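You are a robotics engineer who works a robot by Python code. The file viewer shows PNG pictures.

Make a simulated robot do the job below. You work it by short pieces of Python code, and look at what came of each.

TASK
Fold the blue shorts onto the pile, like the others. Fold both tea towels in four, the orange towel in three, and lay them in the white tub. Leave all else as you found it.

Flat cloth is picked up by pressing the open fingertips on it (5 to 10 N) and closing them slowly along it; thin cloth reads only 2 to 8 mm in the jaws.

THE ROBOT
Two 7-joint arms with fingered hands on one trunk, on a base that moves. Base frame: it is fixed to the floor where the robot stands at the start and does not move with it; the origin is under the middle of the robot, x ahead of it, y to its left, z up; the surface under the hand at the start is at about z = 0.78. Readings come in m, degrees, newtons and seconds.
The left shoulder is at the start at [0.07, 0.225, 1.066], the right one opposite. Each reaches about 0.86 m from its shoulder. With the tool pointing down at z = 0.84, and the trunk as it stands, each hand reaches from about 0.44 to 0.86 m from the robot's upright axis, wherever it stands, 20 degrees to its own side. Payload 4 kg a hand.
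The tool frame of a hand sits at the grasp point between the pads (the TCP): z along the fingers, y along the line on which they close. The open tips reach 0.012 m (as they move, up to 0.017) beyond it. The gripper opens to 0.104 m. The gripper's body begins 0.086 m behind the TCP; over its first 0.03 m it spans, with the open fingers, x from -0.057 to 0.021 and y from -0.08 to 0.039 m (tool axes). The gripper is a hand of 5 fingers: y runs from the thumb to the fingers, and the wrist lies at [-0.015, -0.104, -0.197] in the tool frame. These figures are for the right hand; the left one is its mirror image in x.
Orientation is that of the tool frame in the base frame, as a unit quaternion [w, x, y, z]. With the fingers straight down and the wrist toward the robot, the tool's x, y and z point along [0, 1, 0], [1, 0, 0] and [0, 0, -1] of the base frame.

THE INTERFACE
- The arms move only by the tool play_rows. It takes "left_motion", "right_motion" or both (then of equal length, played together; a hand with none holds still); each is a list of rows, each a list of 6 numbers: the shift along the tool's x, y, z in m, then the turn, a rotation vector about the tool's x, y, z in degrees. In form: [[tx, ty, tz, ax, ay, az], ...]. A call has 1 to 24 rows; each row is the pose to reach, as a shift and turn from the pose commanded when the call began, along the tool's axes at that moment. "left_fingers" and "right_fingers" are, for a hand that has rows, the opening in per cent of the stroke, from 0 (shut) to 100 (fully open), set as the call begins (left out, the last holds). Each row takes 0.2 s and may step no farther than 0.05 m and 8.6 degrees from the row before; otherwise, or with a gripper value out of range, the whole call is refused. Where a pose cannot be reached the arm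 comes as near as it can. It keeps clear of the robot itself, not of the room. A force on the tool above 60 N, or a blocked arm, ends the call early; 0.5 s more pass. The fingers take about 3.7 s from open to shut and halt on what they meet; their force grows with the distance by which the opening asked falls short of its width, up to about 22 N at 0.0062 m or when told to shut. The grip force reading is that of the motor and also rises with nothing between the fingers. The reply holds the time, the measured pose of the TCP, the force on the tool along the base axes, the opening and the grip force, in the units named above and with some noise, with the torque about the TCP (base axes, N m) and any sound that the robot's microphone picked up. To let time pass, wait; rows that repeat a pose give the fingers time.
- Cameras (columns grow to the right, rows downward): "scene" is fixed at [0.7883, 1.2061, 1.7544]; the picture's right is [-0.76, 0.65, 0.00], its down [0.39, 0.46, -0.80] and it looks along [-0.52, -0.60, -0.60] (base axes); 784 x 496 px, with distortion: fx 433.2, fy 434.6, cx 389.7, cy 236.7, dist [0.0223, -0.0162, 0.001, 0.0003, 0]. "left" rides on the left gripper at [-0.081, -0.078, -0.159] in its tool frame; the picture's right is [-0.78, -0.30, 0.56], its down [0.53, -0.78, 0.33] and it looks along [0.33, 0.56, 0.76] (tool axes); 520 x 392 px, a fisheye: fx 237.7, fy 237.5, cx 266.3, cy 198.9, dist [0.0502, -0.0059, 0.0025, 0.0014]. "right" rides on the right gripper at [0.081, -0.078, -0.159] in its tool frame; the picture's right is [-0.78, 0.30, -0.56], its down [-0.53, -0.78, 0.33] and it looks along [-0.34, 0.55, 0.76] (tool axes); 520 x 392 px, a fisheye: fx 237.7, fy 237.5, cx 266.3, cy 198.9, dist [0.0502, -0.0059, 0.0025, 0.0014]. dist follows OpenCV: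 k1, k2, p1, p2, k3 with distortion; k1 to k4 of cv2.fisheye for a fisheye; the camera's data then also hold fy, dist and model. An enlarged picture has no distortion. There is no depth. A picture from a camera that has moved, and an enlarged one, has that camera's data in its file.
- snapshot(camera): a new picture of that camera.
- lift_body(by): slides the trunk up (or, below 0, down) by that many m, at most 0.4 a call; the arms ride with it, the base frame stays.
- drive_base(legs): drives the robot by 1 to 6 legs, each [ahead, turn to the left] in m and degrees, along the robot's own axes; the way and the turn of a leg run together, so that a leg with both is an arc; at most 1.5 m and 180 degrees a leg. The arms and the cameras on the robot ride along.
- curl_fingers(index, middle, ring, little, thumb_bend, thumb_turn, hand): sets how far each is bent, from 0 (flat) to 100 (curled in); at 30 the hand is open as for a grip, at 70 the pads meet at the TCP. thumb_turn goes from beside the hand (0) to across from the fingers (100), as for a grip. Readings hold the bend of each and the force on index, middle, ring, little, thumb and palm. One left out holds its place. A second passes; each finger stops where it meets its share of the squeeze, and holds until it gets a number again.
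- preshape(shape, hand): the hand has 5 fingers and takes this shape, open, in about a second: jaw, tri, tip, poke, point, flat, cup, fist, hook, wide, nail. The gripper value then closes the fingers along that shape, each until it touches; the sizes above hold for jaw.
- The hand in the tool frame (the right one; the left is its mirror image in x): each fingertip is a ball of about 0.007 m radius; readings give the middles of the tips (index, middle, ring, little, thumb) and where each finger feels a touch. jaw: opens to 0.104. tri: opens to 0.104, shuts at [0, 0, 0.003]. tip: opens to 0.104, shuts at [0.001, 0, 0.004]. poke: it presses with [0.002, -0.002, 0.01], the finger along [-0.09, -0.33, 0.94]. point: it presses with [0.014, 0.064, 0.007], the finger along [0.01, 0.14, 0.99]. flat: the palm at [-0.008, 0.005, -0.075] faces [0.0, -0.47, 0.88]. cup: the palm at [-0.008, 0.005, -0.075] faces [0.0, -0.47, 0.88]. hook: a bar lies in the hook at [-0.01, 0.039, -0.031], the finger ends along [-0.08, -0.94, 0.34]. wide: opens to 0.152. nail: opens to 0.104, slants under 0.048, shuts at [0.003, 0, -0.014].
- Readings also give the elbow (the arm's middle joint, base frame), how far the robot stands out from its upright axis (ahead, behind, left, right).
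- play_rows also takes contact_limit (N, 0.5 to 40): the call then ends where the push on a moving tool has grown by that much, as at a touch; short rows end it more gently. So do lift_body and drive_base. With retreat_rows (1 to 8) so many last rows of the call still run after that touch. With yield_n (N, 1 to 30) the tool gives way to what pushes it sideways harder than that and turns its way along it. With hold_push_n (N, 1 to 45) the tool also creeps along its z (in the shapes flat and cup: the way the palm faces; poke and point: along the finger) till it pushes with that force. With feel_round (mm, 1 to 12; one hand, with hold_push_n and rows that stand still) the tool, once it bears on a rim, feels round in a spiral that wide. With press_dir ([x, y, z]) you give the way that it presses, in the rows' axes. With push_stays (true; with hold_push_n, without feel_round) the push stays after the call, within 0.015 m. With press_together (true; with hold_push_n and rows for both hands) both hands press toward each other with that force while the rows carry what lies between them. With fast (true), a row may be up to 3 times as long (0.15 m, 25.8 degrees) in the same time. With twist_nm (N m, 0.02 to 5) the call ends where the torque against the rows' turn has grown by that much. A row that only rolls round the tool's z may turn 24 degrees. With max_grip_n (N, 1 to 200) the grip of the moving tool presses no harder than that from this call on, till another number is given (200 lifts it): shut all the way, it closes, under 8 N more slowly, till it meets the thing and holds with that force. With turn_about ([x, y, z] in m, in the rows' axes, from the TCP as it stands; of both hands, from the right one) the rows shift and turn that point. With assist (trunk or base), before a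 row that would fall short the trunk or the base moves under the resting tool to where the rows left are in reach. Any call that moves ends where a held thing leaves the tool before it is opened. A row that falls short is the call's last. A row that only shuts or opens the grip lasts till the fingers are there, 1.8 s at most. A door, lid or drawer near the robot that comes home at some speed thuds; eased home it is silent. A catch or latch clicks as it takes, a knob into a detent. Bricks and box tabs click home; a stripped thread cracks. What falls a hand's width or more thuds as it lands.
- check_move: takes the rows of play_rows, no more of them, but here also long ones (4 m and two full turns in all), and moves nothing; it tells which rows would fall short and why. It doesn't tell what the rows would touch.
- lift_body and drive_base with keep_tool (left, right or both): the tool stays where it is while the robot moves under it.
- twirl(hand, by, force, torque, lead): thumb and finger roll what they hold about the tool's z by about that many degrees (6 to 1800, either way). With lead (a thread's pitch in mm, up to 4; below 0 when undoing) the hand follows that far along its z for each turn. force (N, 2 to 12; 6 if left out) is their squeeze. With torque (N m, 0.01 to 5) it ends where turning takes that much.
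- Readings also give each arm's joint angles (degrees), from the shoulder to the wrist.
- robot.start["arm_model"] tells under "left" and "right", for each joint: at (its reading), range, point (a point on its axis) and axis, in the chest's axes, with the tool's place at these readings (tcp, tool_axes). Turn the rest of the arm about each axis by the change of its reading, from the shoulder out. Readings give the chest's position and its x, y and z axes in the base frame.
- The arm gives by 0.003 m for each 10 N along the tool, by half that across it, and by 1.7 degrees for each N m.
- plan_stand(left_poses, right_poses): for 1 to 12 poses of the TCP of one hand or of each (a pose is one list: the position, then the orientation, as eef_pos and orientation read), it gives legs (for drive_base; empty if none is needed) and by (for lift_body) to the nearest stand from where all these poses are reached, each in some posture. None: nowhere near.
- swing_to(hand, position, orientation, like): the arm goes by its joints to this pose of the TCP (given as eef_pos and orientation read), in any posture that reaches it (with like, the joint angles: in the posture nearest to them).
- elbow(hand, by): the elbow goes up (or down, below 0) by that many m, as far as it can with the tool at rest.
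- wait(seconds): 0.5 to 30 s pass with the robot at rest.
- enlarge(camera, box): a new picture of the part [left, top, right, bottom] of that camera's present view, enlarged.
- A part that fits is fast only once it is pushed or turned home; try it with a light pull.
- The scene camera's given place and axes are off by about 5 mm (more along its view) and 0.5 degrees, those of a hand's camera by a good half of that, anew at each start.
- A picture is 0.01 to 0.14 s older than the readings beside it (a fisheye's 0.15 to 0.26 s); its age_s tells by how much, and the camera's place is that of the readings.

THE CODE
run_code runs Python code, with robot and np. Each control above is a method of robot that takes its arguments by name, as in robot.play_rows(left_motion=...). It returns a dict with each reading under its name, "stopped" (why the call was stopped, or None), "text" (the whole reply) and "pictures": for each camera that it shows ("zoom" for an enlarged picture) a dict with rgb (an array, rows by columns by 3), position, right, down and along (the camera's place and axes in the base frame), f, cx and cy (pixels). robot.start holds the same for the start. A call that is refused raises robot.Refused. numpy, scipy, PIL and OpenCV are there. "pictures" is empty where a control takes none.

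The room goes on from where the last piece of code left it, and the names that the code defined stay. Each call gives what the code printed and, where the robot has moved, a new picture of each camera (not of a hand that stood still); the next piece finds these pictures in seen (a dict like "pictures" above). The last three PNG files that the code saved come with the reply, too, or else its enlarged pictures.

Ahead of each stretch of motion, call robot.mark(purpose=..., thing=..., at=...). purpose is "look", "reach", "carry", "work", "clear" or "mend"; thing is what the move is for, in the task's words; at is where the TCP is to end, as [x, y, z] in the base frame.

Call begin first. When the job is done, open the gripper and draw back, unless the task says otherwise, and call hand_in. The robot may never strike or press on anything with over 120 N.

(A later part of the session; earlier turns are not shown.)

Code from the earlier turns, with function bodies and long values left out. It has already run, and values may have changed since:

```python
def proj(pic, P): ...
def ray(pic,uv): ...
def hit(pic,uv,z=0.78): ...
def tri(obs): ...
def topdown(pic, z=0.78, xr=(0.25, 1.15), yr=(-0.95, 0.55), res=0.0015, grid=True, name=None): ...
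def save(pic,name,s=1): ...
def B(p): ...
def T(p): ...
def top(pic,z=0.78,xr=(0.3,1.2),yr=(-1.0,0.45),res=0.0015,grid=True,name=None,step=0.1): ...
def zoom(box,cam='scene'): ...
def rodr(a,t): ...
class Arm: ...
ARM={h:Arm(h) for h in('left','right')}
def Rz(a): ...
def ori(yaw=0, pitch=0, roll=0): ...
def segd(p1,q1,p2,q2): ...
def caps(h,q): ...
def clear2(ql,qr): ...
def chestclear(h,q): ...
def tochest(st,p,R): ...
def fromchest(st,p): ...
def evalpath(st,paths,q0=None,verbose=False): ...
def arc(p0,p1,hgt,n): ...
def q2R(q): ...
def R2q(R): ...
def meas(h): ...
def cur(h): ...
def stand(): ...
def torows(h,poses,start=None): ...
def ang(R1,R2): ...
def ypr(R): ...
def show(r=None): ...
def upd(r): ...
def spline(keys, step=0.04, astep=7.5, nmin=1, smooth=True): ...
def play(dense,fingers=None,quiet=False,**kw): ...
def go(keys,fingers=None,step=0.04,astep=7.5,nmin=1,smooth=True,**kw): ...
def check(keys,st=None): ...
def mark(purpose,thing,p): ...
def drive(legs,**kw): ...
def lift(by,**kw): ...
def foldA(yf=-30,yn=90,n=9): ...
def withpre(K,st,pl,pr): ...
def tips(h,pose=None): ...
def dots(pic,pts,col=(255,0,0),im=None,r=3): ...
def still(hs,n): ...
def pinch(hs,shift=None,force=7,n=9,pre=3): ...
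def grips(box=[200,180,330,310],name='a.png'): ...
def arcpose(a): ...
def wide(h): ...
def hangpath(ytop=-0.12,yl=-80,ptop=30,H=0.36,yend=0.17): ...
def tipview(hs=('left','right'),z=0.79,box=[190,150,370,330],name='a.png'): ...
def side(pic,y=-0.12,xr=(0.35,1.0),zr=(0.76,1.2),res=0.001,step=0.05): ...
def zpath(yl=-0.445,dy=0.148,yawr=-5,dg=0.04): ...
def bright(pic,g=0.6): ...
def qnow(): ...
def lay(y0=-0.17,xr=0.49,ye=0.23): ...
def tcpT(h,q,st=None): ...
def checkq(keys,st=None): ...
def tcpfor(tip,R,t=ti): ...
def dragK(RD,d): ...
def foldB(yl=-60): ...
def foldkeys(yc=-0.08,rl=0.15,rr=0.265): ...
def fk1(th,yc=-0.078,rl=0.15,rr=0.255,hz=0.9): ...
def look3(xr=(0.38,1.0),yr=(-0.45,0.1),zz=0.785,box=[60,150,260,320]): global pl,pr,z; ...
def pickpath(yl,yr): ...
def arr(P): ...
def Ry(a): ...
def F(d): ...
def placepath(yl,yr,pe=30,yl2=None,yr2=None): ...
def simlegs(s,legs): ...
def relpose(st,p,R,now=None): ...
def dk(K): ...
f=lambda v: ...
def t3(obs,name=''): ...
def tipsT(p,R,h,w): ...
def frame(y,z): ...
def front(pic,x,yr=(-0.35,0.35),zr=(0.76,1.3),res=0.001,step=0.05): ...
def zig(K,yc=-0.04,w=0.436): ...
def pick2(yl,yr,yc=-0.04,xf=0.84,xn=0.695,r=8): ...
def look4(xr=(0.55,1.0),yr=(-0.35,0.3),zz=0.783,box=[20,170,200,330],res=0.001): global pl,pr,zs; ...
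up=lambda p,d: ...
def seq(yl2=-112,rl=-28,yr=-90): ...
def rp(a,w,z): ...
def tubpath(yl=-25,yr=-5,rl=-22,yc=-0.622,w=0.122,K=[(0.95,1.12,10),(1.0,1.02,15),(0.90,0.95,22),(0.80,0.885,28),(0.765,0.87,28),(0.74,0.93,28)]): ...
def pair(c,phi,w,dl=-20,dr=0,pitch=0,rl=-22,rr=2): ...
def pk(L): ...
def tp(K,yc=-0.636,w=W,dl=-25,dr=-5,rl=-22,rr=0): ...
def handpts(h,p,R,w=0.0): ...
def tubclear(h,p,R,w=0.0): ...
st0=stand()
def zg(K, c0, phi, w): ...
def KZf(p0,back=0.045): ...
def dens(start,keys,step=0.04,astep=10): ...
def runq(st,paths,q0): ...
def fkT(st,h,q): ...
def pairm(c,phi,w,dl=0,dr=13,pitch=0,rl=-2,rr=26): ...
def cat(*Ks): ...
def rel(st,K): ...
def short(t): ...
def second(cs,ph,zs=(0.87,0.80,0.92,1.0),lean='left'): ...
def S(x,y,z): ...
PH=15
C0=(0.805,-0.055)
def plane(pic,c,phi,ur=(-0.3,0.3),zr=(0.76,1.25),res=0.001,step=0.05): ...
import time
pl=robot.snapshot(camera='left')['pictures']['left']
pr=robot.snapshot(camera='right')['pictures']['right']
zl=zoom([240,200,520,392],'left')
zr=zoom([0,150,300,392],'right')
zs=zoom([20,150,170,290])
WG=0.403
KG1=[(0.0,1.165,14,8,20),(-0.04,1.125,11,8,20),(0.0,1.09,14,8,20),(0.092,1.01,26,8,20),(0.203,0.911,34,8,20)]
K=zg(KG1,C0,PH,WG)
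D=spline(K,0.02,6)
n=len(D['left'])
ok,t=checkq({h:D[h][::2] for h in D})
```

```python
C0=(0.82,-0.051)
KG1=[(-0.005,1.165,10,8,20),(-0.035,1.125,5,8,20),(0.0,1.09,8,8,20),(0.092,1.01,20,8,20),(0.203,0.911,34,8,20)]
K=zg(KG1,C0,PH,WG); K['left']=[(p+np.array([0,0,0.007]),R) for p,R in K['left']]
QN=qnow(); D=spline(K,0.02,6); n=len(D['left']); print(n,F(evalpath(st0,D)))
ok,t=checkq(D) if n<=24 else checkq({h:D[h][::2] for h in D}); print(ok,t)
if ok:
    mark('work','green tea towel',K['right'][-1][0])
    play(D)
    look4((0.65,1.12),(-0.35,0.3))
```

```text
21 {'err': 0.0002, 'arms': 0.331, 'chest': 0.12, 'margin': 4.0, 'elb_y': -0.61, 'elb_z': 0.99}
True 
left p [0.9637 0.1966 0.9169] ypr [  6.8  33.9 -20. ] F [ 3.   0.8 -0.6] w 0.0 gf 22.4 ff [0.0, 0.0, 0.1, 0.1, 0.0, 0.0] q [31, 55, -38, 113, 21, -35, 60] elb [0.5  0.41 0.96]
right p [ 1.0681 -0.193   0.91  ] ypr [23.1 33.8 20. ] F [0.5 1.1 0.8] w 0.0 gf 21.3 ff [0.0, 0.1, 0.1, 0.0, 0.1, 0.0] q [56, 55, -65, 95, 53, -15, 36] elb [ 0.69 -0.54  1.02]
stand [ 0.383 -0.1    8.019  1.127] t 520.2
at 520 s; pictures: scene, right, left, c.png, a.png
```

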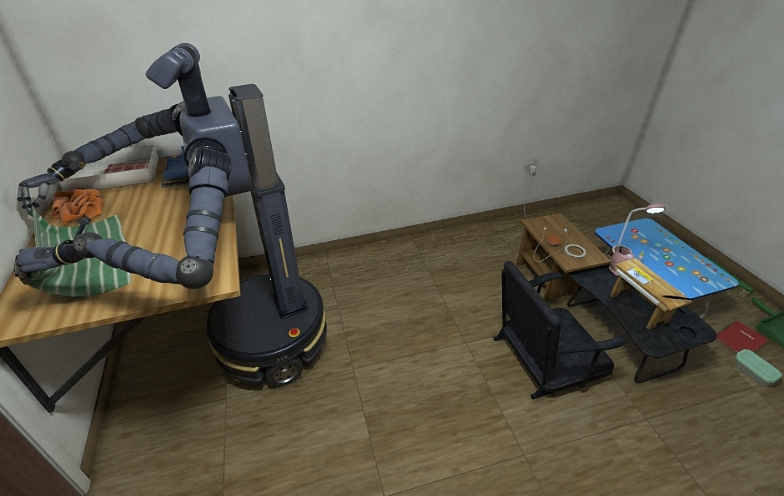

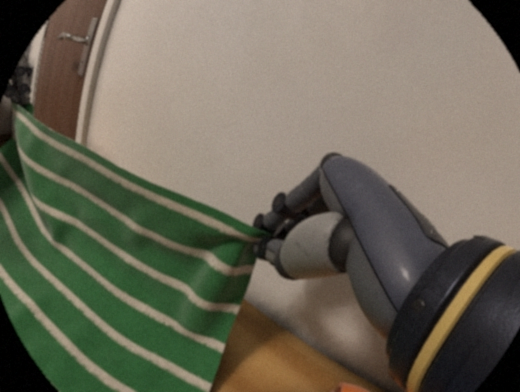

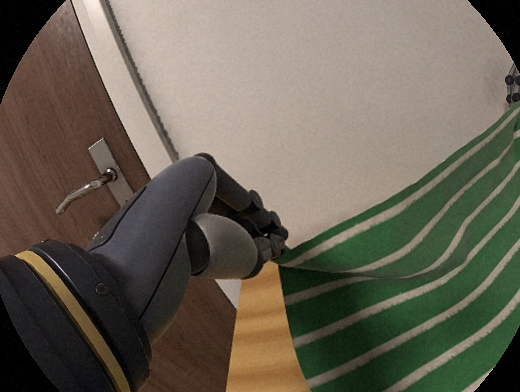

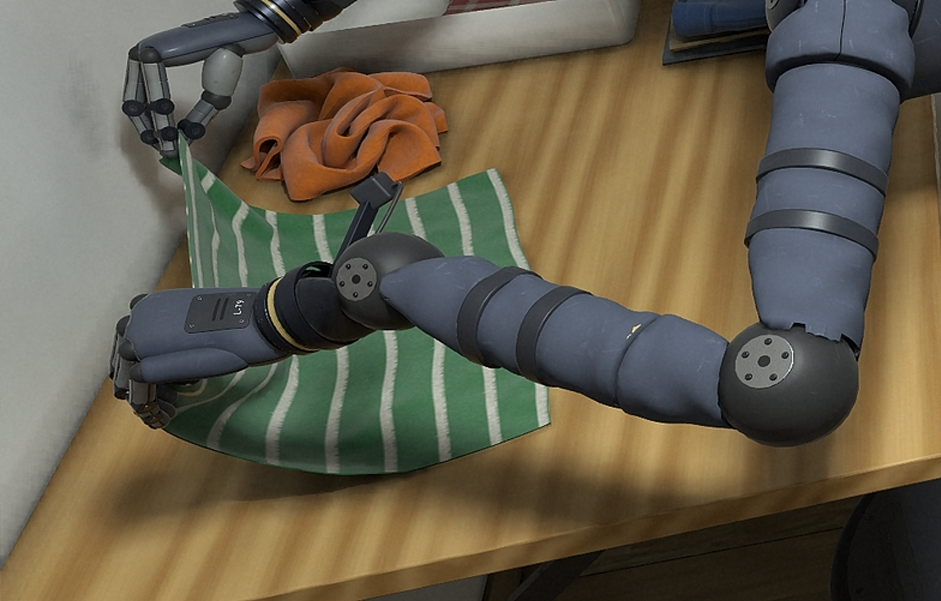

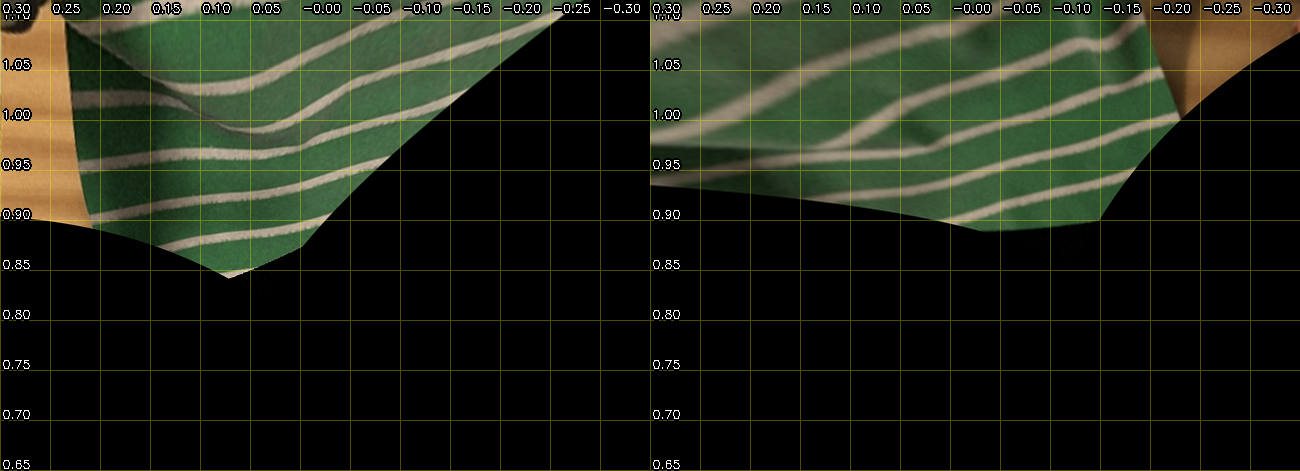

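```python
for uv in [(495,169),(550,423),(515,212),(545,385)]:
    P=hit(zs,(uv[0]/1.2,uv[1]/1.2),0.783); print(uv,P.round(3),T(P).round(3), (Rz(-PH)@(T(P)-np.array([*C0,0]))).round(3))
save(top(zs,0.783,(0.65,1.12),(-0.55,0.3),0.001,step=0.05),'a.png',1.2)
```

```text
(495, 169) [ 0.679 -0.577  0.783] [ 0.846 -0.281  0.783] [-0.035 -0.228  0.783]
(550, 423) [ 0.749 -0.126  0.783] [0.741 0.164 0.783] [-0.02   0.228  0.783]
(515, 212) [ 0.685 -0.48   0.783] [ 0.815 -0.189  0.783] [-0.041 -0.132  0.783]
(545, 385) [ 0.738 -0.181  0.783] [0.752 0.109 0.783] [-0.024  0.172  0.783]
at 520 s; pictures: a.png
```

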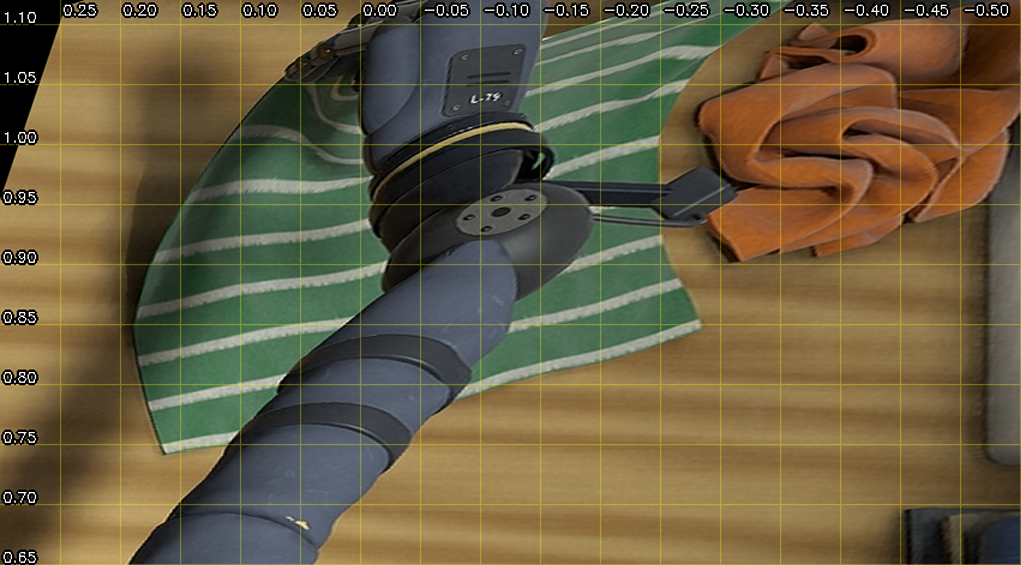

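```python
C1=(0.7935,-0.0585); PH1=13.5
KG2=[(0.19,0.912,34,8,20),(0.155,0.903,36,6,20),(0.10,0.872,38,4,20),(0.05,0.836,40,2,20)]
K=zg(KG2,C1,PH1,0.405); K['left']=[(p+np.array([0,0,0.005]),R) for p,R in K['left']]
K['right']=[(p,ori(PH1+8,k[2],20)) for (p,R),k in zip(K['right'],KG2)]
QN=qnow(); D=spline(K,0.02,6); n=len(D['left']); print(n,F(evalpath(st0,D)))
ok,t=checkq(D); print(ok,t)
if ok:
    mark('work','green tea towel',K['right'][-1][0])
    play(D)
    look4((0.65,1.12),(-0.35,0.3))
```

```text
11 {'err': 0.0001, 'arms': 0.336, 'chest': 0.093, 'margin': 8.0, 'elb_y': -0.59, 'elb_z': 0.89}
True 
left p [0.7947 0.1507 0.8404] ypr [ 11.4  40.  -19.9] F [ 3.4  1.8 -0.2] w 0.0 gf 21.9 ff [0.0, 0.0, 0.1, 0.1, 0.0, 0.1] q [-21, 48, -19, 136, -31, -34, 82] elb [0.33 0.36 0.91]
right p [ 0.8896 -0.2442  0.8358] ypr [21.6 39.8 19.8] F [1.7 0.  0.6] w 0.0 gf 22.5 ff [0.0, 0.0, 0.0, 0.1, 0.1, 0.1] q [-13, 58, -15, 122, 6, -8, 58] elb [ 0.5  -0.59  0.95]
stand [ 0.384 -0.1    8.019  1.127] t 523.6
at 524 s; pictures: scene, right, left, c.png, a.png
```

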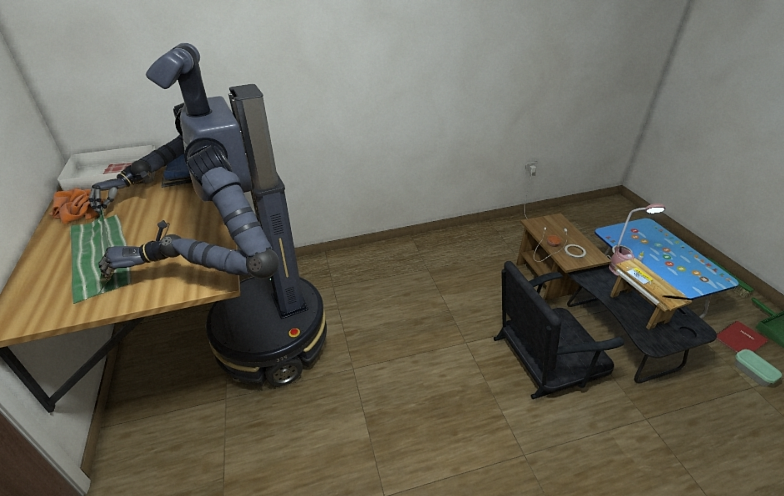

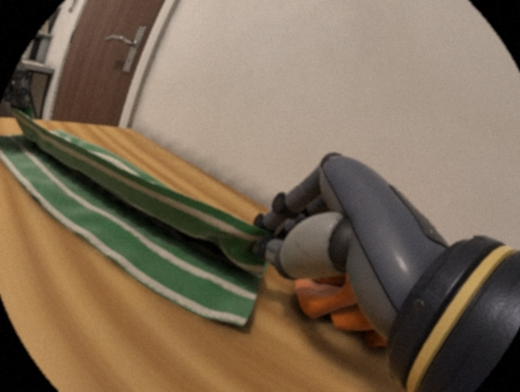

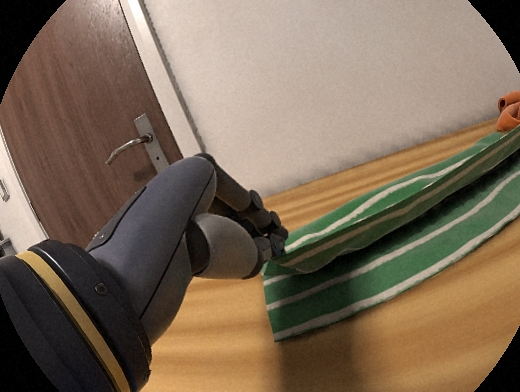

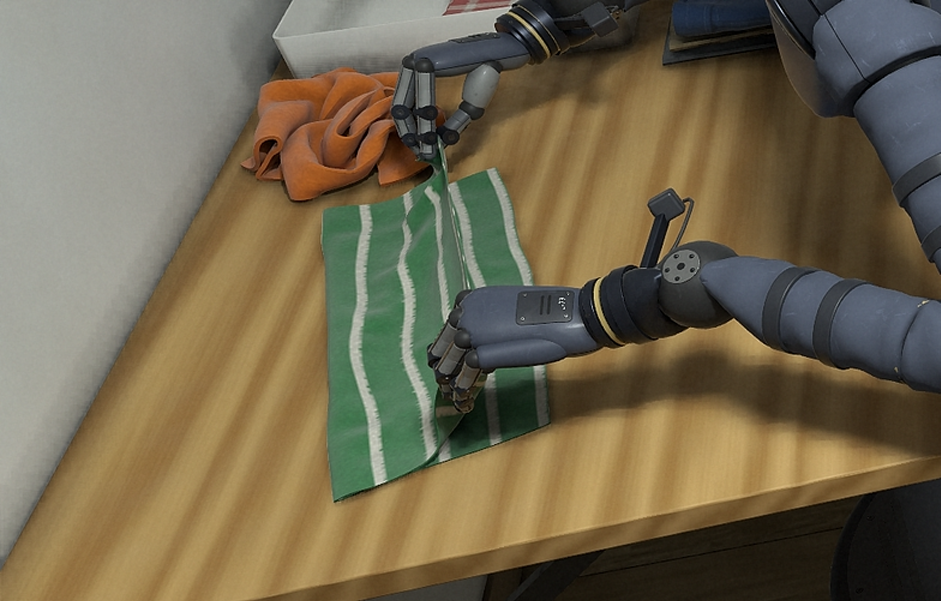

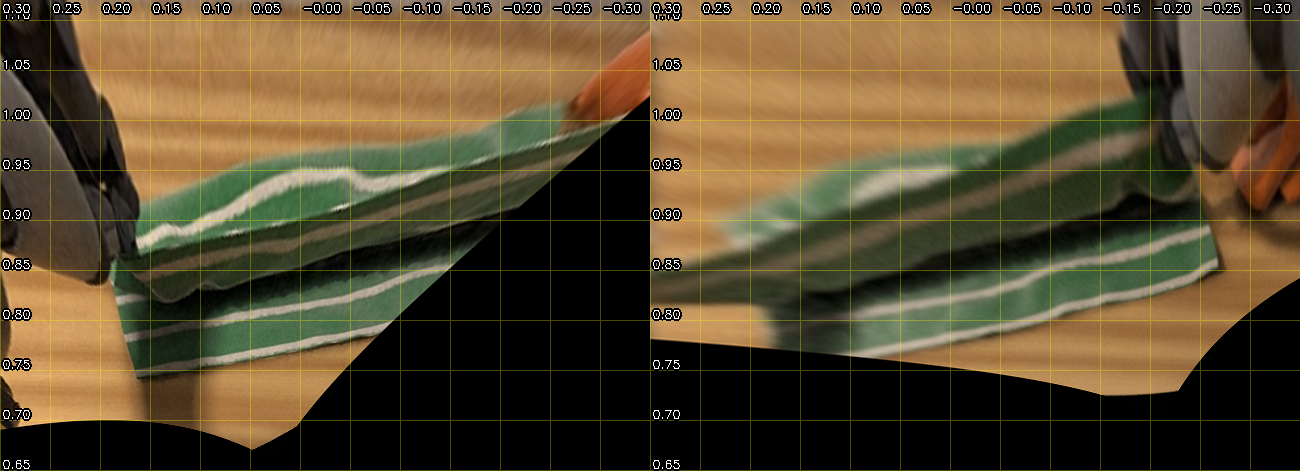

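```python
def loc(P,c=None,ph=None): 
    c=c or C1; ph=PH1 if ph is None else ph
    return (Rz(-ph)@(P-np.array([*c,0]))).round(3)
for uv,z in [((495,169),.783),((550,423),.783),((323,210),.788),((334,500),.788),((328,350),.788)]:
    P=T(hit(zs,(uv[0]/1.2,uv[1]/1.2),z)); print(uv,P.round(3),loc(P))
print(loc(T(hit(pl,(276,342),0.783))),loc(T(hit(pr,(244,326),0.783))))
print(loc(cur('left')[0]),loc(cur('right')[0]))
save(zoom([60,200,140,310]),'c.png',1.3)
```

```text
(495, 169) [ 0.846 -0.281  0.783] [-0.001 -0.228  0.783]
(550, 423) [0.741 0.164 0.783] [0.001 0.228 0.783]
(323, 210) [ 0.996 -0.246  0.788] [ 0.153 -0.23   0.788]
(334, 500) [0.894 0.214 0.788] [0.161 0.242 0.788]
(328, 350) [0.941 0.001 0.788] [0.158 0.023 0.788]
[0.    0.227 0.783] [ 0.01  -0.219  0.783]
[0.05  0.202 0.841] [ 0.05  -0.202  0.836]
at 524 s; pictures: c.png
```

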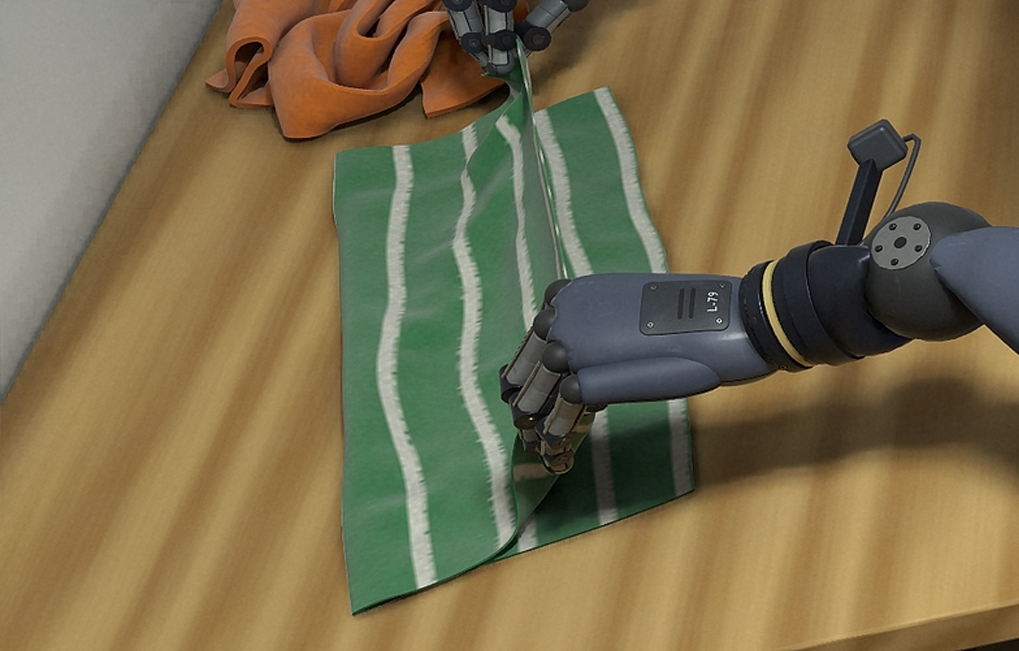

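```python
KG3=[(0.018,0.812,40,2,20),(0.002,0.804,38,2,20)]
K=zg(KG3,C1,PH1,0.405)
K['right']=[(p,ori(PH1+8,k[2],20)) for (p,R),k in zip(K['right'],KG3)]
QN=qnow(); D=spline(K,0.012,6); n=len(D['left']); print(n,F(evalpath(st0,D,verbose=True)))
ok,t=checkq(D); print(ok,t)
for h in K: print(h,(K[h][-1][0]+ (K[h][-1][1]@np.array([[0,-0.02,0.003],[0.006,0.016,0.004],[-0.028,0.016,0],[-0.042,0.016,-0.012]]).T*1).T)[:,2].round(3))
```

```text
0 left [-23.  46. -18. 135. -33. -32.  81.] 0.0001 [0.32 0.35 0.9 ]
0 right [-15.  57. -14. 122.   6.  -7.  57.] 0.0001 [ 0.49 -0.59  0.94]
1 left [-26.  44. -17. 135. -35. -30.  81.] 0.0001 [0.3  0.34 0.9 ]
1 right [-18.  56. -13. 122.   6.  -6.  55.] 0.0001 [ 0.48 -0.59  0.94]
2 left [-28.  42. -16. 135. -36. -28.  80.] 0.0001 [0.29 0.33 0.9 ]
2 right [-20.  55. -11. 123.   6.  -5.  54.] 0.0001 [ 0.48 -0.59  0.94]
3 left [-31.  40. -14. 135. -38. -26.  79.] 0.0001 [0.28 0.32 0.9 ]
3 right [-22.  54. -10. 123.   6.  -4.  53.] 0.0001 [ 0.47 -0.58  0.94]
4 left [-33.  39. -14. 135. -38. -25.  79.] 0.0001 [0.27 0.32 0.9 ]
4 right [-25.  54.  -9. 124.   6.  -4.  52.] 0.0001 [ 0.46 -0.59  0.94]
5 left [-35.  38. -13. 136. -38. -25.  78.] 0.0001 [0.26 0.31 0.9 ]
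5 right [-27.  55.  -8. 124.   7.  -4.  52.] 0.0001 [ 0.45 -0.59  0.95]
6 {'err': 0.0001, 'arms': 0.335, 'chest': 0.058, 'margin': 8.0, 'elb_y': -0.59, 'elb_z': 0.9}
True 
left [0.789 0.809 0.821 0.834]
right [0.789 0.813 0.806 0.811]
at 524 s; pictures: scene
```

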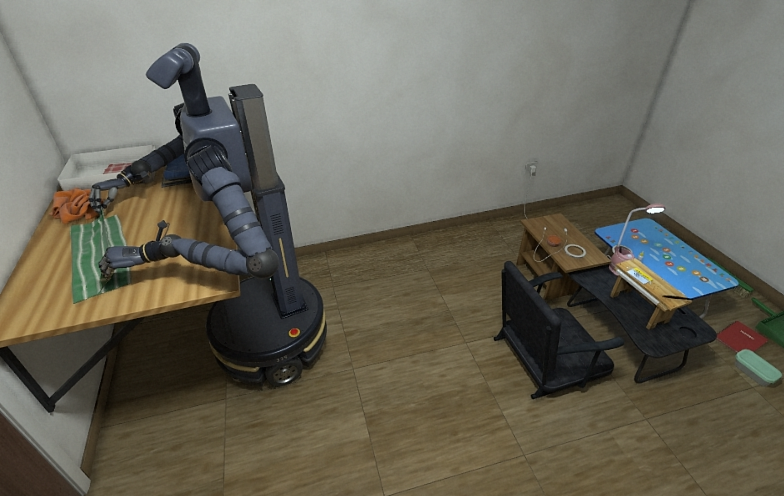

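```python
mark('work','green tea towel',K['right'][-1][0])
play(D,quiet=True)
mark('clear','green tea towel',K['right'][-1][0])
play(still(['left','right'],2),fingers={'left':16,'right':16})
zs=zoom([60,200,140,310]); save(zs,'c.png',1.2)
zl=zoom([200,180,380,330],'left'); zr=zoom([160,180,340,330],'right'); save(np.hstack([zl['rgb'],zr['rgb']]),'a.png',1.4)
```

```text
left p [0.7484 0.1397 0.804 ] ypr [ 11.4  38.2 -19.9] F [ 3.9  1.7 -2.1] w 0.0184 gf 0.0 ff [0.1, 0.0, 0.0, 0.0, 0.0, 0.0] q [-34, 42, -15, 136, -42, -27, 84] elb [0.27 0.33 0.91]
right p [ 0.8423 -0.2552  0.8038] ypr [21.6 38.  19.7] F [ 1.2 -0.8  0.8] w 0.0184 gf 0.0 ff [0.0, 0.1, 0.0, 0.0, 0.1, 0.1] q [-27, 55, -8, 125, 3, -4, 55] elb [ 0.45 -0.59  0.95]
stand [ 0.384 -0.1    8.019  1.127] t 526.5
at 527 s; pictures: scene, right, left, c.png, a.png
```

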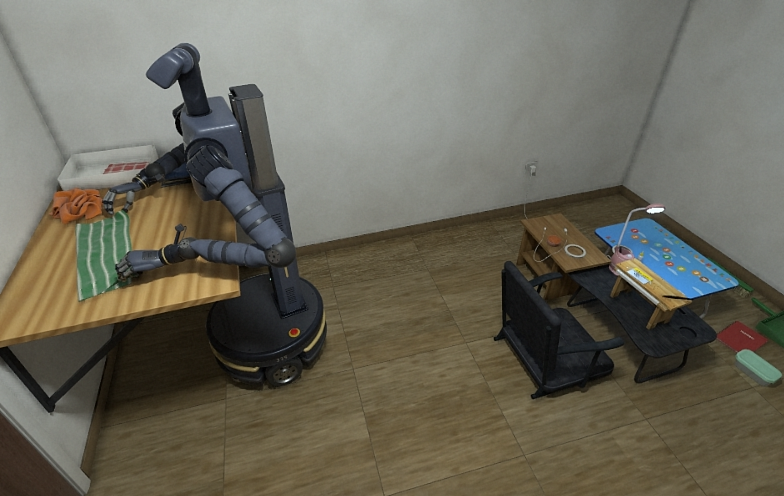

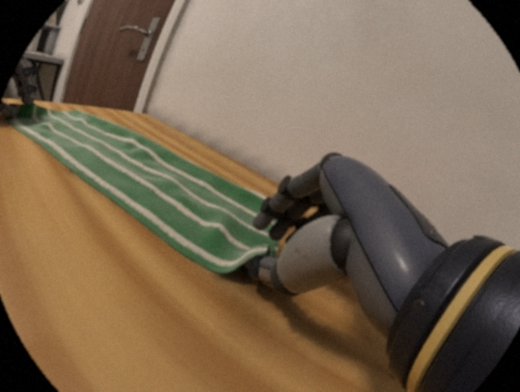

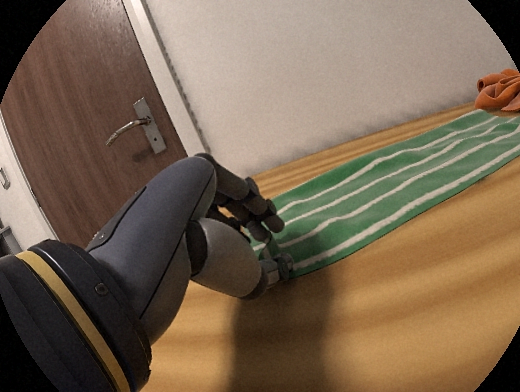

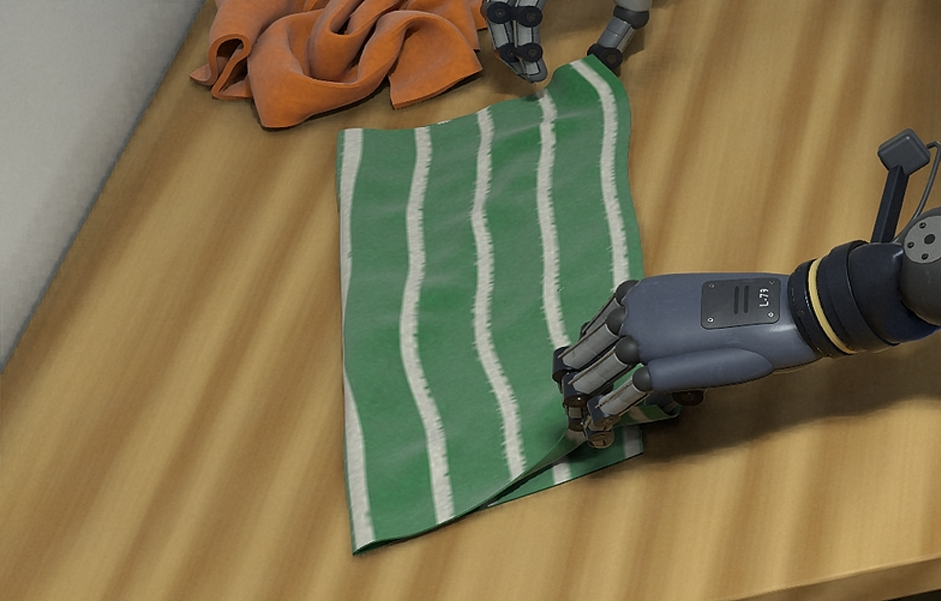

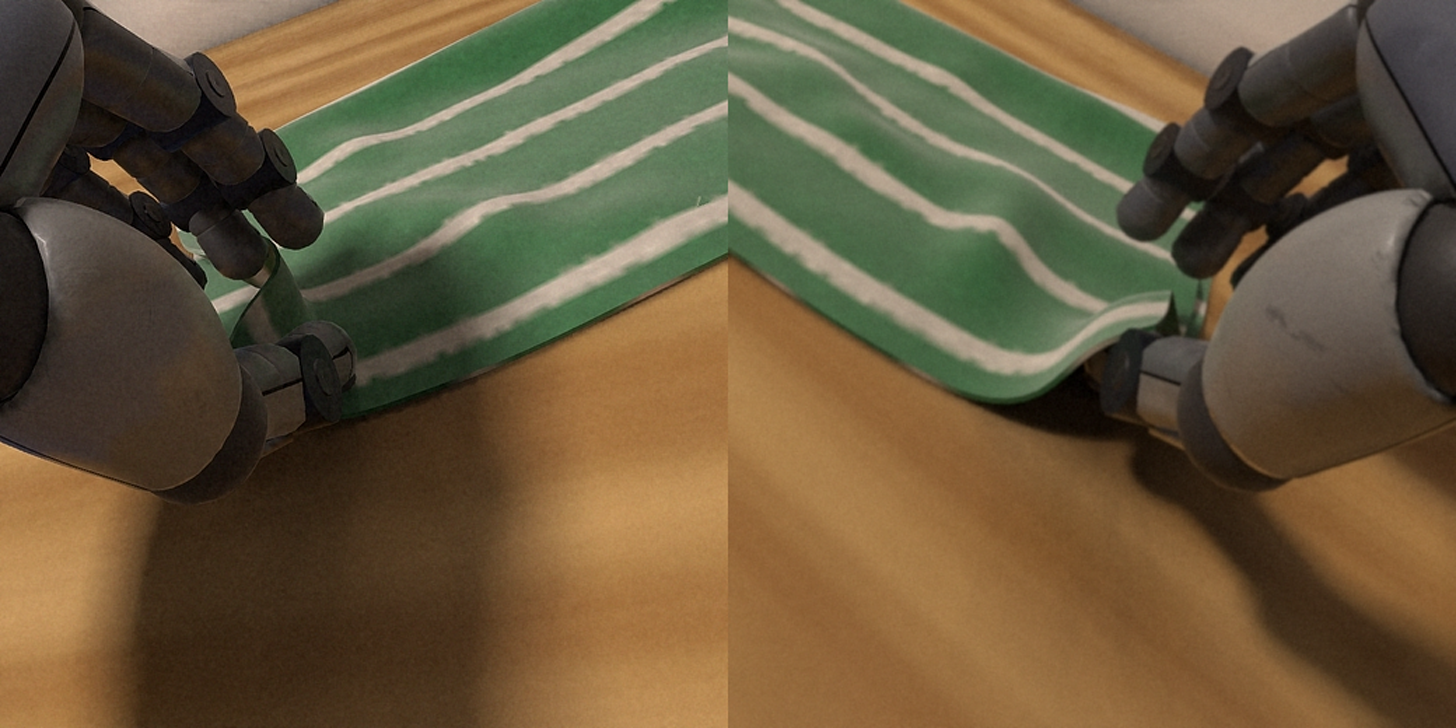

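```python
pl0,Rl0=cur('left'); pr0,Rr0=cur('right'); Rp=Rz(PH1)
K={'left':[(pl0+Rp@np.array([0.0,0.018,0.008]),Rl0),(pl0+Rp@np.array([0.005,0.04,0.025]),ori(8,32,-20)),(pl0+Rp@np.array([0.03,0.05,0.07]),ori(0,22,-18))],
   'right':[(pr0+Rp@np.array([-0.014,-0.012,0.001]),Rr0),(pr0+Rp@np.array([-0.026,-0.026,0.02]),ori(20,32,20)),(pr0+Rp@np.array([-0.025,-0.025,0.07]),ori(14,22,16))]}
QN=qnow(); D=spline(K,0.015,6); print(len(D['left']),F(evalpath(st0,D)))
ok,t=checkq(D); print(ok,t)
if ok:
    mark('clear','green tea towel',K['right'][-1][0])
    play(D)
    look4((0.65,1.12),(-0.35,0.3),box=[60,190,150,310])
```

```text
7 {'err': 0.0002, 'arms': 0.346, 'chest': 0.056, 'margin': 1.0, 'elb_y': -0.62, 'elb_z': 0.92}
True 
left p [0.7659 0.195  0.8735] ypr [ -0.1  22.  -18.1] F [ 1.2  0.2 -0.4] w 0.0184 gf 0.0 ff [0.1, 0.0, 0.0, 0.1, 0.0, 0.1] q [-50, 86, 20, 140, 5, -27, 89] elb [0.37 0.46 1.1 ]
right p [ 0.8236 -0.2859  0.8742] ypr [14.  22.  15.8] F [ 2.1 -0.   0.3] w 0.0184 gf 0.1 ff [0.1, 0.1, 0.0, 0.0, 0.0, 0.0] q [-40, 74, 14, 143, 17, -34, 69] elb [ 0.49 -0.63  1.05]
stand [ 0.383 -0.1    8.014  1.128] t 528.6
at 529 s; pictures: scene, right, left, c.png, a.png
```

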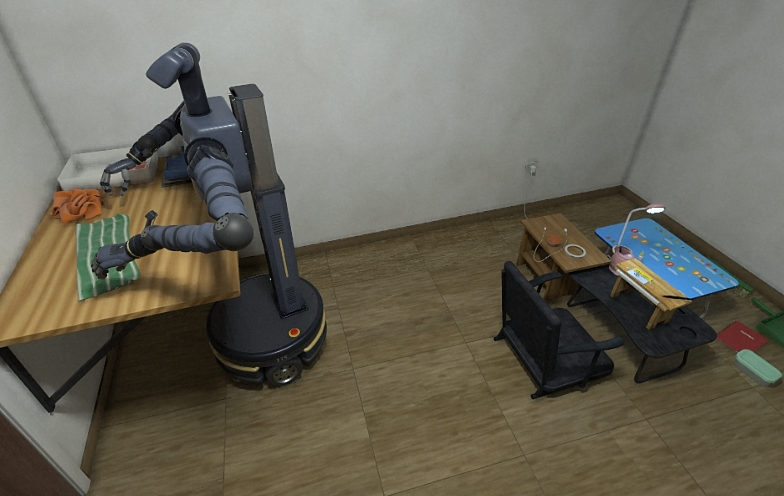

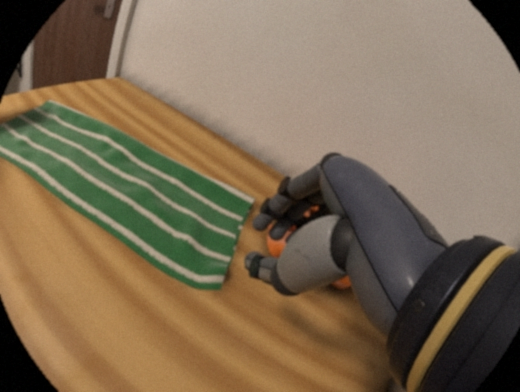

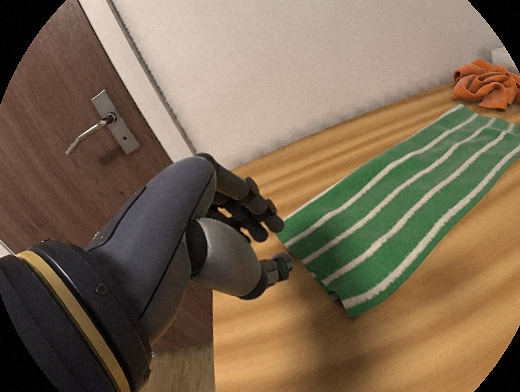

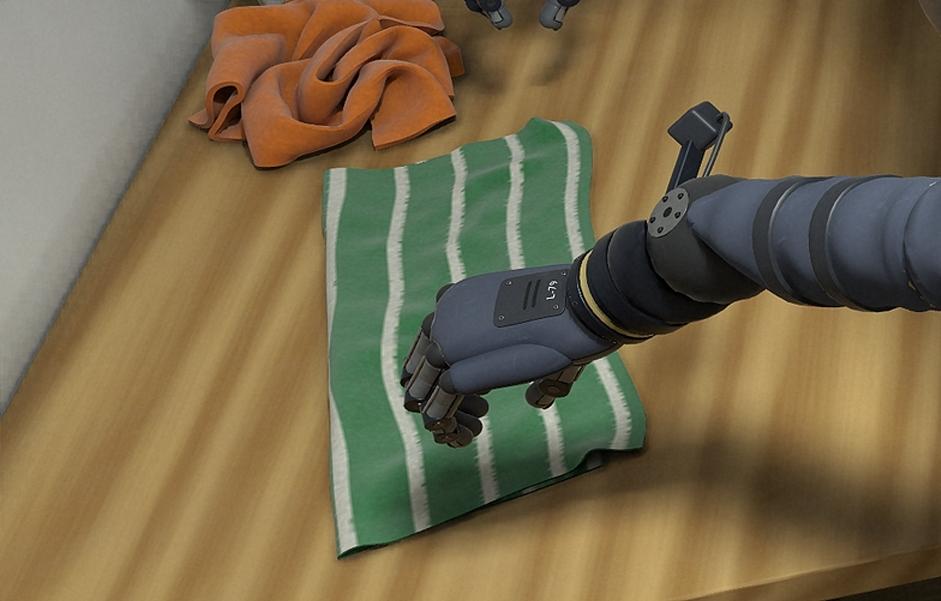

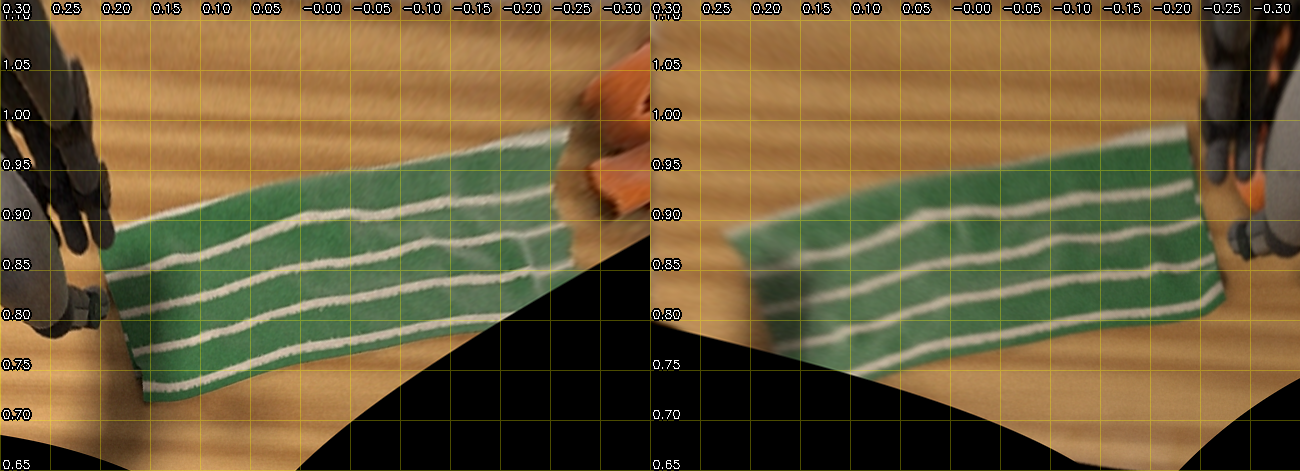

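```python
zl=zoom([280,240,400,340],'left'); zr=zoom([160,210,280,310],'right'); save(np.hstack([zl['rgb'],zr['rgb']]),'a.png',1.4)
save(np.vstack([zoom([105,205,140,227])['rgb'],zoom([105,272,140,294])['rgb']]),'b.png',1)
for uv in [(325,170),(339,558),(642,448),(580,125),(330,370),(592,210)]:
    P=T(hit(zs,(uv[0]/1.2,uv[1]/1.2),0.785)); print(uv,P.round(3),loc(P))
```

```text
(325, 170) [ 0.982 -0.26   0.785] [ 0.136 -0.24   0.785]
(339, 558) [0.882 0.207 0.785] [0.148 0.237 0.785]
(642, 448) [0.717 0.158 0.785] [-0.023  0.228  0.785]
(580, 125) [ 0.806 -0.265  0.785] [-0.036 -0.203  0.785]
(330, 370) [0.927 0.005 0.785] [0.144 0.031 0.785]
(592, 210) [ 0.782 -0.138  0.785] [-0.03  -0.075  0.785]
at 529 s; pictures: a.png, b.png
```

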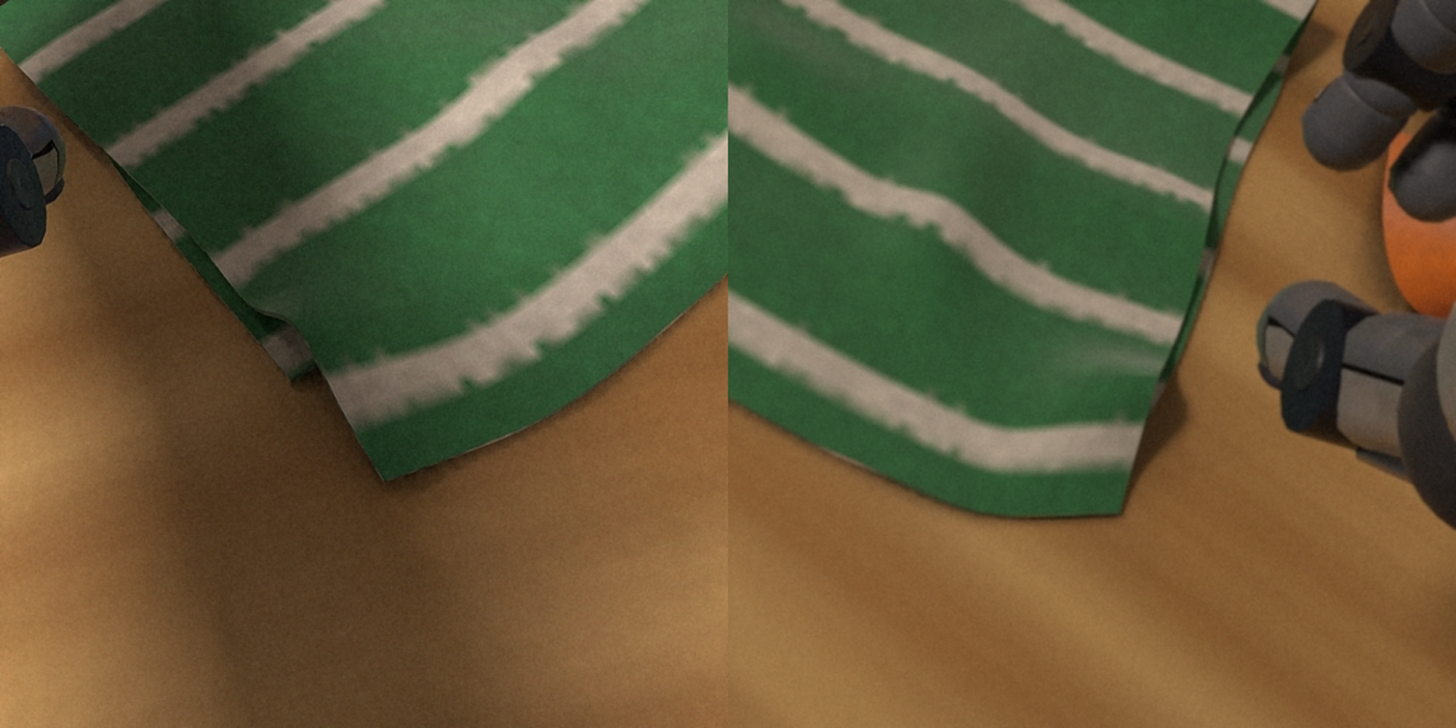

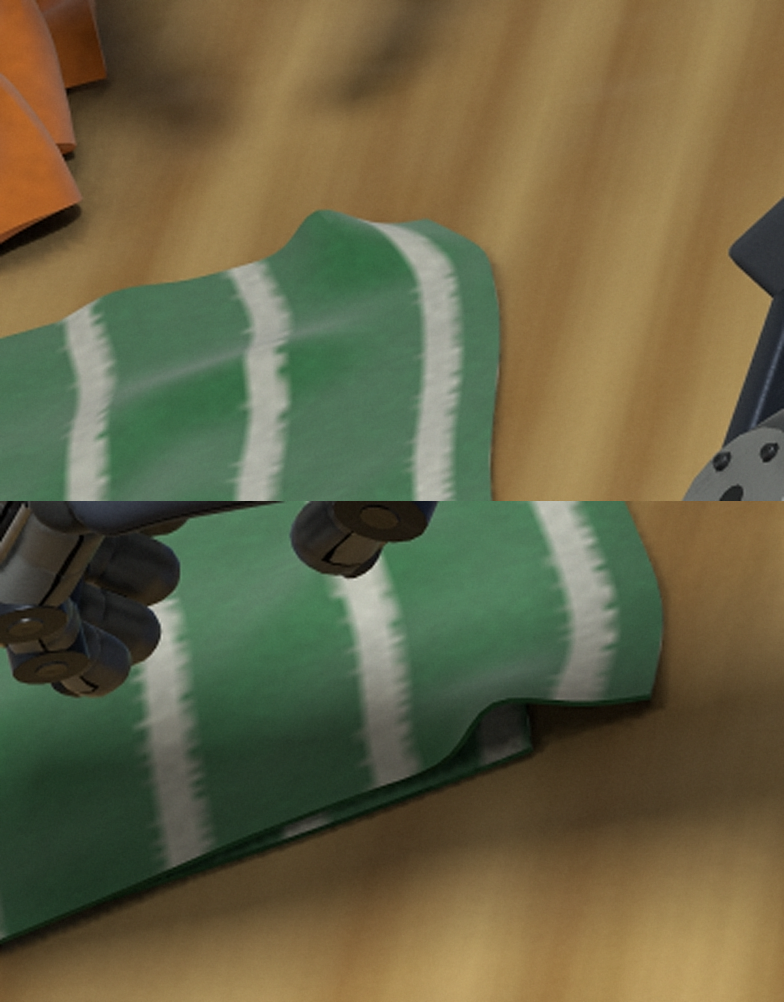

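```python
PM=-77.5
dM=Rz(PM+90)@np.array([1,0,0])
pN=np.array([0.7935,-0.0525,0])+dM*0.014; pF=np.array([0.7935,-0.0525,0])+dM*0.131
print(pN,pF,loc(pN),loc(pF))
def Z(p,z): return np.array([p[0],p[1],z])
s0=stand()
for leg in [(0,-8),(0,-12),(-0.02,-12),(-0.03,-14),(-0.03,-18)]:
    x,y,hh=simlegs(s0,[leg]); st=(x,y,hh,s0[3])
    def S(a,b,z): return np.array([x,y,0])+Rz(hh)@np.array([a,b,z])
    KL=[(S(0.50,0.17,0.90),ori(hh-35,15,-10)),(Z(pF,0.86),ori(PM,0,0)),(Z(pF,0.797),ori(PM,0,0)),(Z(pF,0.812),ori(PM-14,0,-28))]+[(Z(pF,z),ori(PM-14,0,-28)) for z in (0.812,0.812,0.90,1.0)]
    KR=[(S(0.48,-0.17,0.90),ori(hh-15,15,10))]*4+[(Z(pN,0.86),ori(PM,0,2)),(Z(pN,0.797),ori(PM,0,2))]+[(Z(pN,z),ori(PM,0,2)) for z in (0.90,1.0)]
    print(leg,np.round(st,3),checkq({'left':KL,'right':KR},st))
```

```text
[ 0.8072 -0.0495  0.    ] [ 0.9214 -0.0241  0.    ] [0.015 0.006 0.   ] [0.132 0.004 0.   ]
(0, -8) [ 0.383 -0.1    0.014  1.128] (False, 'right hand would fall short: row 1, 5, 6, 7, 8 (row 1: joint 4 at its end (1 is at the shoulder); short by 0.087 m and 20.0 degrees; anothe')
(0, -12) [ 0.383 -0.1   -3.986  1.128] (False, 'right hand would fall short: row 1, 5, 6, 7, 8 (row 1: joint 4 at its end (1 is at the shoulder); short by 0.087 m and 20.0 degrees; anothe')
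(-0.02, -12) [ 0.364 -0.101 -3.986  1.128] (False, 'right hand would fall short: row 1, 5, 6, 7, 8 (row 1: joint 4 at its end (1 is at the shoulder); short by 0.087 m and 20.0 degrees; anothe')
(-0.03, -14) [ 0.354 -0.101 -5.986  1.128] (False, 'right hand would fall short: row 1, 5, 6, 7, 8 (row 1: joint 4 at its end (1 is at the shoulder); short by 0.087 m and 20.0 degrees; anothe')
(-0.03, -18) [ 0.354 -0.1   -9.986  1.128] (False, 'right hand would fall short: row 1, 5, 6, 7, 8 (row 1: joint 4 at its end (1 is at the shoulder); short by 0.087 m and 20.0 degrees; the la')
at 529 s; pictures: scene
```

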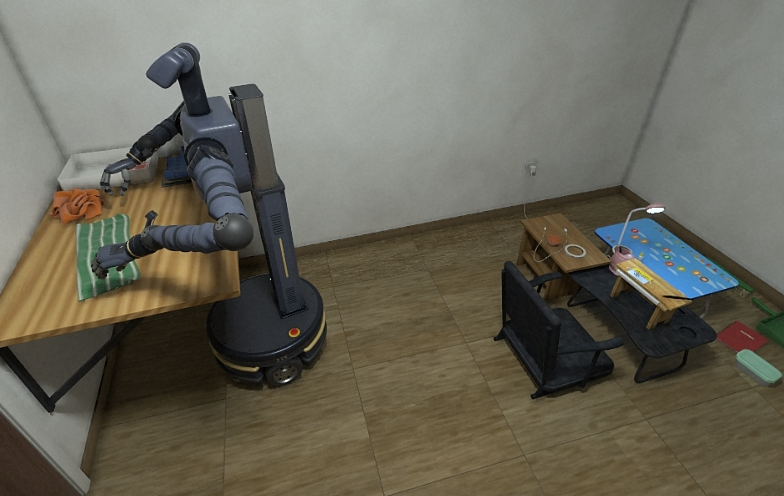

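```python
QN=qnow()
def plan2(leg,via):
    x,y,hh=simlegs(s0,[leg]); st=(x,y,hh,s0[3])
    def S(a,b,z): return np.array([x,y,0])+Rz(hh)@np.array([a,b,z])
    KL=[(S(0.46,0.21,0.89),ori(hh-20,15,-12)),(S(0.53,0.16,0.89),ori(hh-45,8,-6)),(Z(pF,0.86),ori(PM,0,0)),(Z(pF,0.797),ori(PM,0,0)),(Z(pF,0.812),ori(PM-14,0,-28))]+[(Z(pF,z),ori(PM-14,0,-28)) for z in (0.812,0.812,0.812,0.90,1.0)]
    V=[(S(*v[:3]),ori(hh+v[3],v[4],v[5])) for v in via]
    KR=[V[0],V[1],V[1],V[1],V[1],V[2],(Z(pN,0.86),ori(PM,0,2)),(Z(pN,0.797),ori(PM,0,2))]+[(Z(pN,z),ori(PM,0,2)) for z in (0.90,1.0)]
    return st,{'left':KL,'right':KR}
for via in [[(0.48,-0.23,0.89,3,12,10),(0.53,-0.17,0.89,-15,5,8),(0.49,-0.05,0.88,-45,0,5)],[(0.50,-0.24,0.89,5,5,10),(0.52,-0.20,0.89,-20,0,5),(0.47,-0.05,0.88,-45,0,5)]]:
  for leg in [(0,-12),(-0.02,-12),(-0.03,-14),(-0.03,-18)]:
    st,K=plan2(leg,via); ok,t=checkq(K,st); print(leg,ok,t)
```

```text
(0, -12) True 
(-0.02, -12) True 
(-0.03, -14) True 
(-0.03, -18) False right hand would fall short: row 8, 10 (row 8: the arm would meet the robot's body; short by 0.005 m and 0.0 degrees; the last pose is in r
(0, -12) True 
(-0.02, -12) True 
(-0.03, -14) True 
(-0.03, -18) False right hand would fall short: row 8, 10 (row 8: the arm would meet the robot's body; short by 0.007 m and 0.0 degrees; the last pose is in r
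at 529 s; pictures: scene
```

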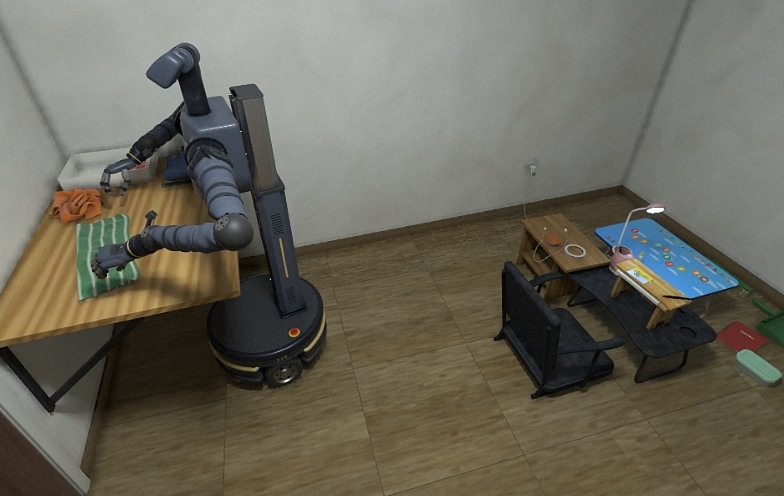

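```python
via=[(0.48,-0.23,0.89,3,12,10),(0.51,-0.17,0.89,-18,3,6),(0.47,-0.05,0.88,-45,0,5)]
for leg in [(0,-8),(0,-10),(0,-12),(0,-14),(0,-16),(0.012,-11)]:
    st,K=plan2(leg,via); ok,t=checkq(K,st); print(leg,ok,t)
def handclear(pl_,Rl_,pr_,Rr_,st):
    ql,e1=ARM['left'].ik(*tochest(st,pl_,Rl_),QN['left'],300,mid=0.1); qr,e2=ARM['right'].ik(*tochest(st,pr_,Rr_),QN['right'],300,mid=0.1)
    return round(clear2(ql,qr),3),round(e1,3),round(e2,3)
st,K=plan2((0,-11),via)
for dl,rl in ((-13,-26),(-14,-28),(-16,-30),(-20,-28)):
    print(dl,rl,handclear(Z(pF,0.812),ori(PM+dl,0,rl),Z(pN,0.797),ori(PM,0,2),st),handclear(Z(pF,0.812),ori(PM+dl,0,rl),Z(pN,0.85),ori(PM,0,2),st))
```

```text
(0, -8) False right hand would fall short: row 7, 9 (row 7: joint 6, 7 at its end (1 is at the shoulder); short by 0.004 m and 1.0 degrees; another postu
(0, -10) True 
(0, -12) True 
(0, -14) True 
(0, -16) True 
(0.012, -11) False right hand would fall short: row 7, 9 (row 7: joint 6, 7 at its end (1 is at the shoulder); short by 0.005 m and 1.0 degrees; another postu
-13 -26 (np.float64(0.003), np.float64(0.095), np.float64(0.071)) (np.float64(0.031), np.float64(0.095), np.float64(0.096))
-14 -28 (np.float64(0.002), np.float64(0.101), np.float64(0.071)) (np.float64(0.03), np.float64(0.101), np.float64(0.096))
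-16 -30 (np.float64(-0.0), np.float64(0.108), np.float64(0.071)) (np.float64(0.027), np.float64(0.108), np.float64(0.096))
-20 -28 (np.float64(-0.004), np.float64(0.109), np.float64(0.071)) (np.float64(0.023), np.float64(0.109), np.float64(0.096))
at 529 s; pictures: scene
```

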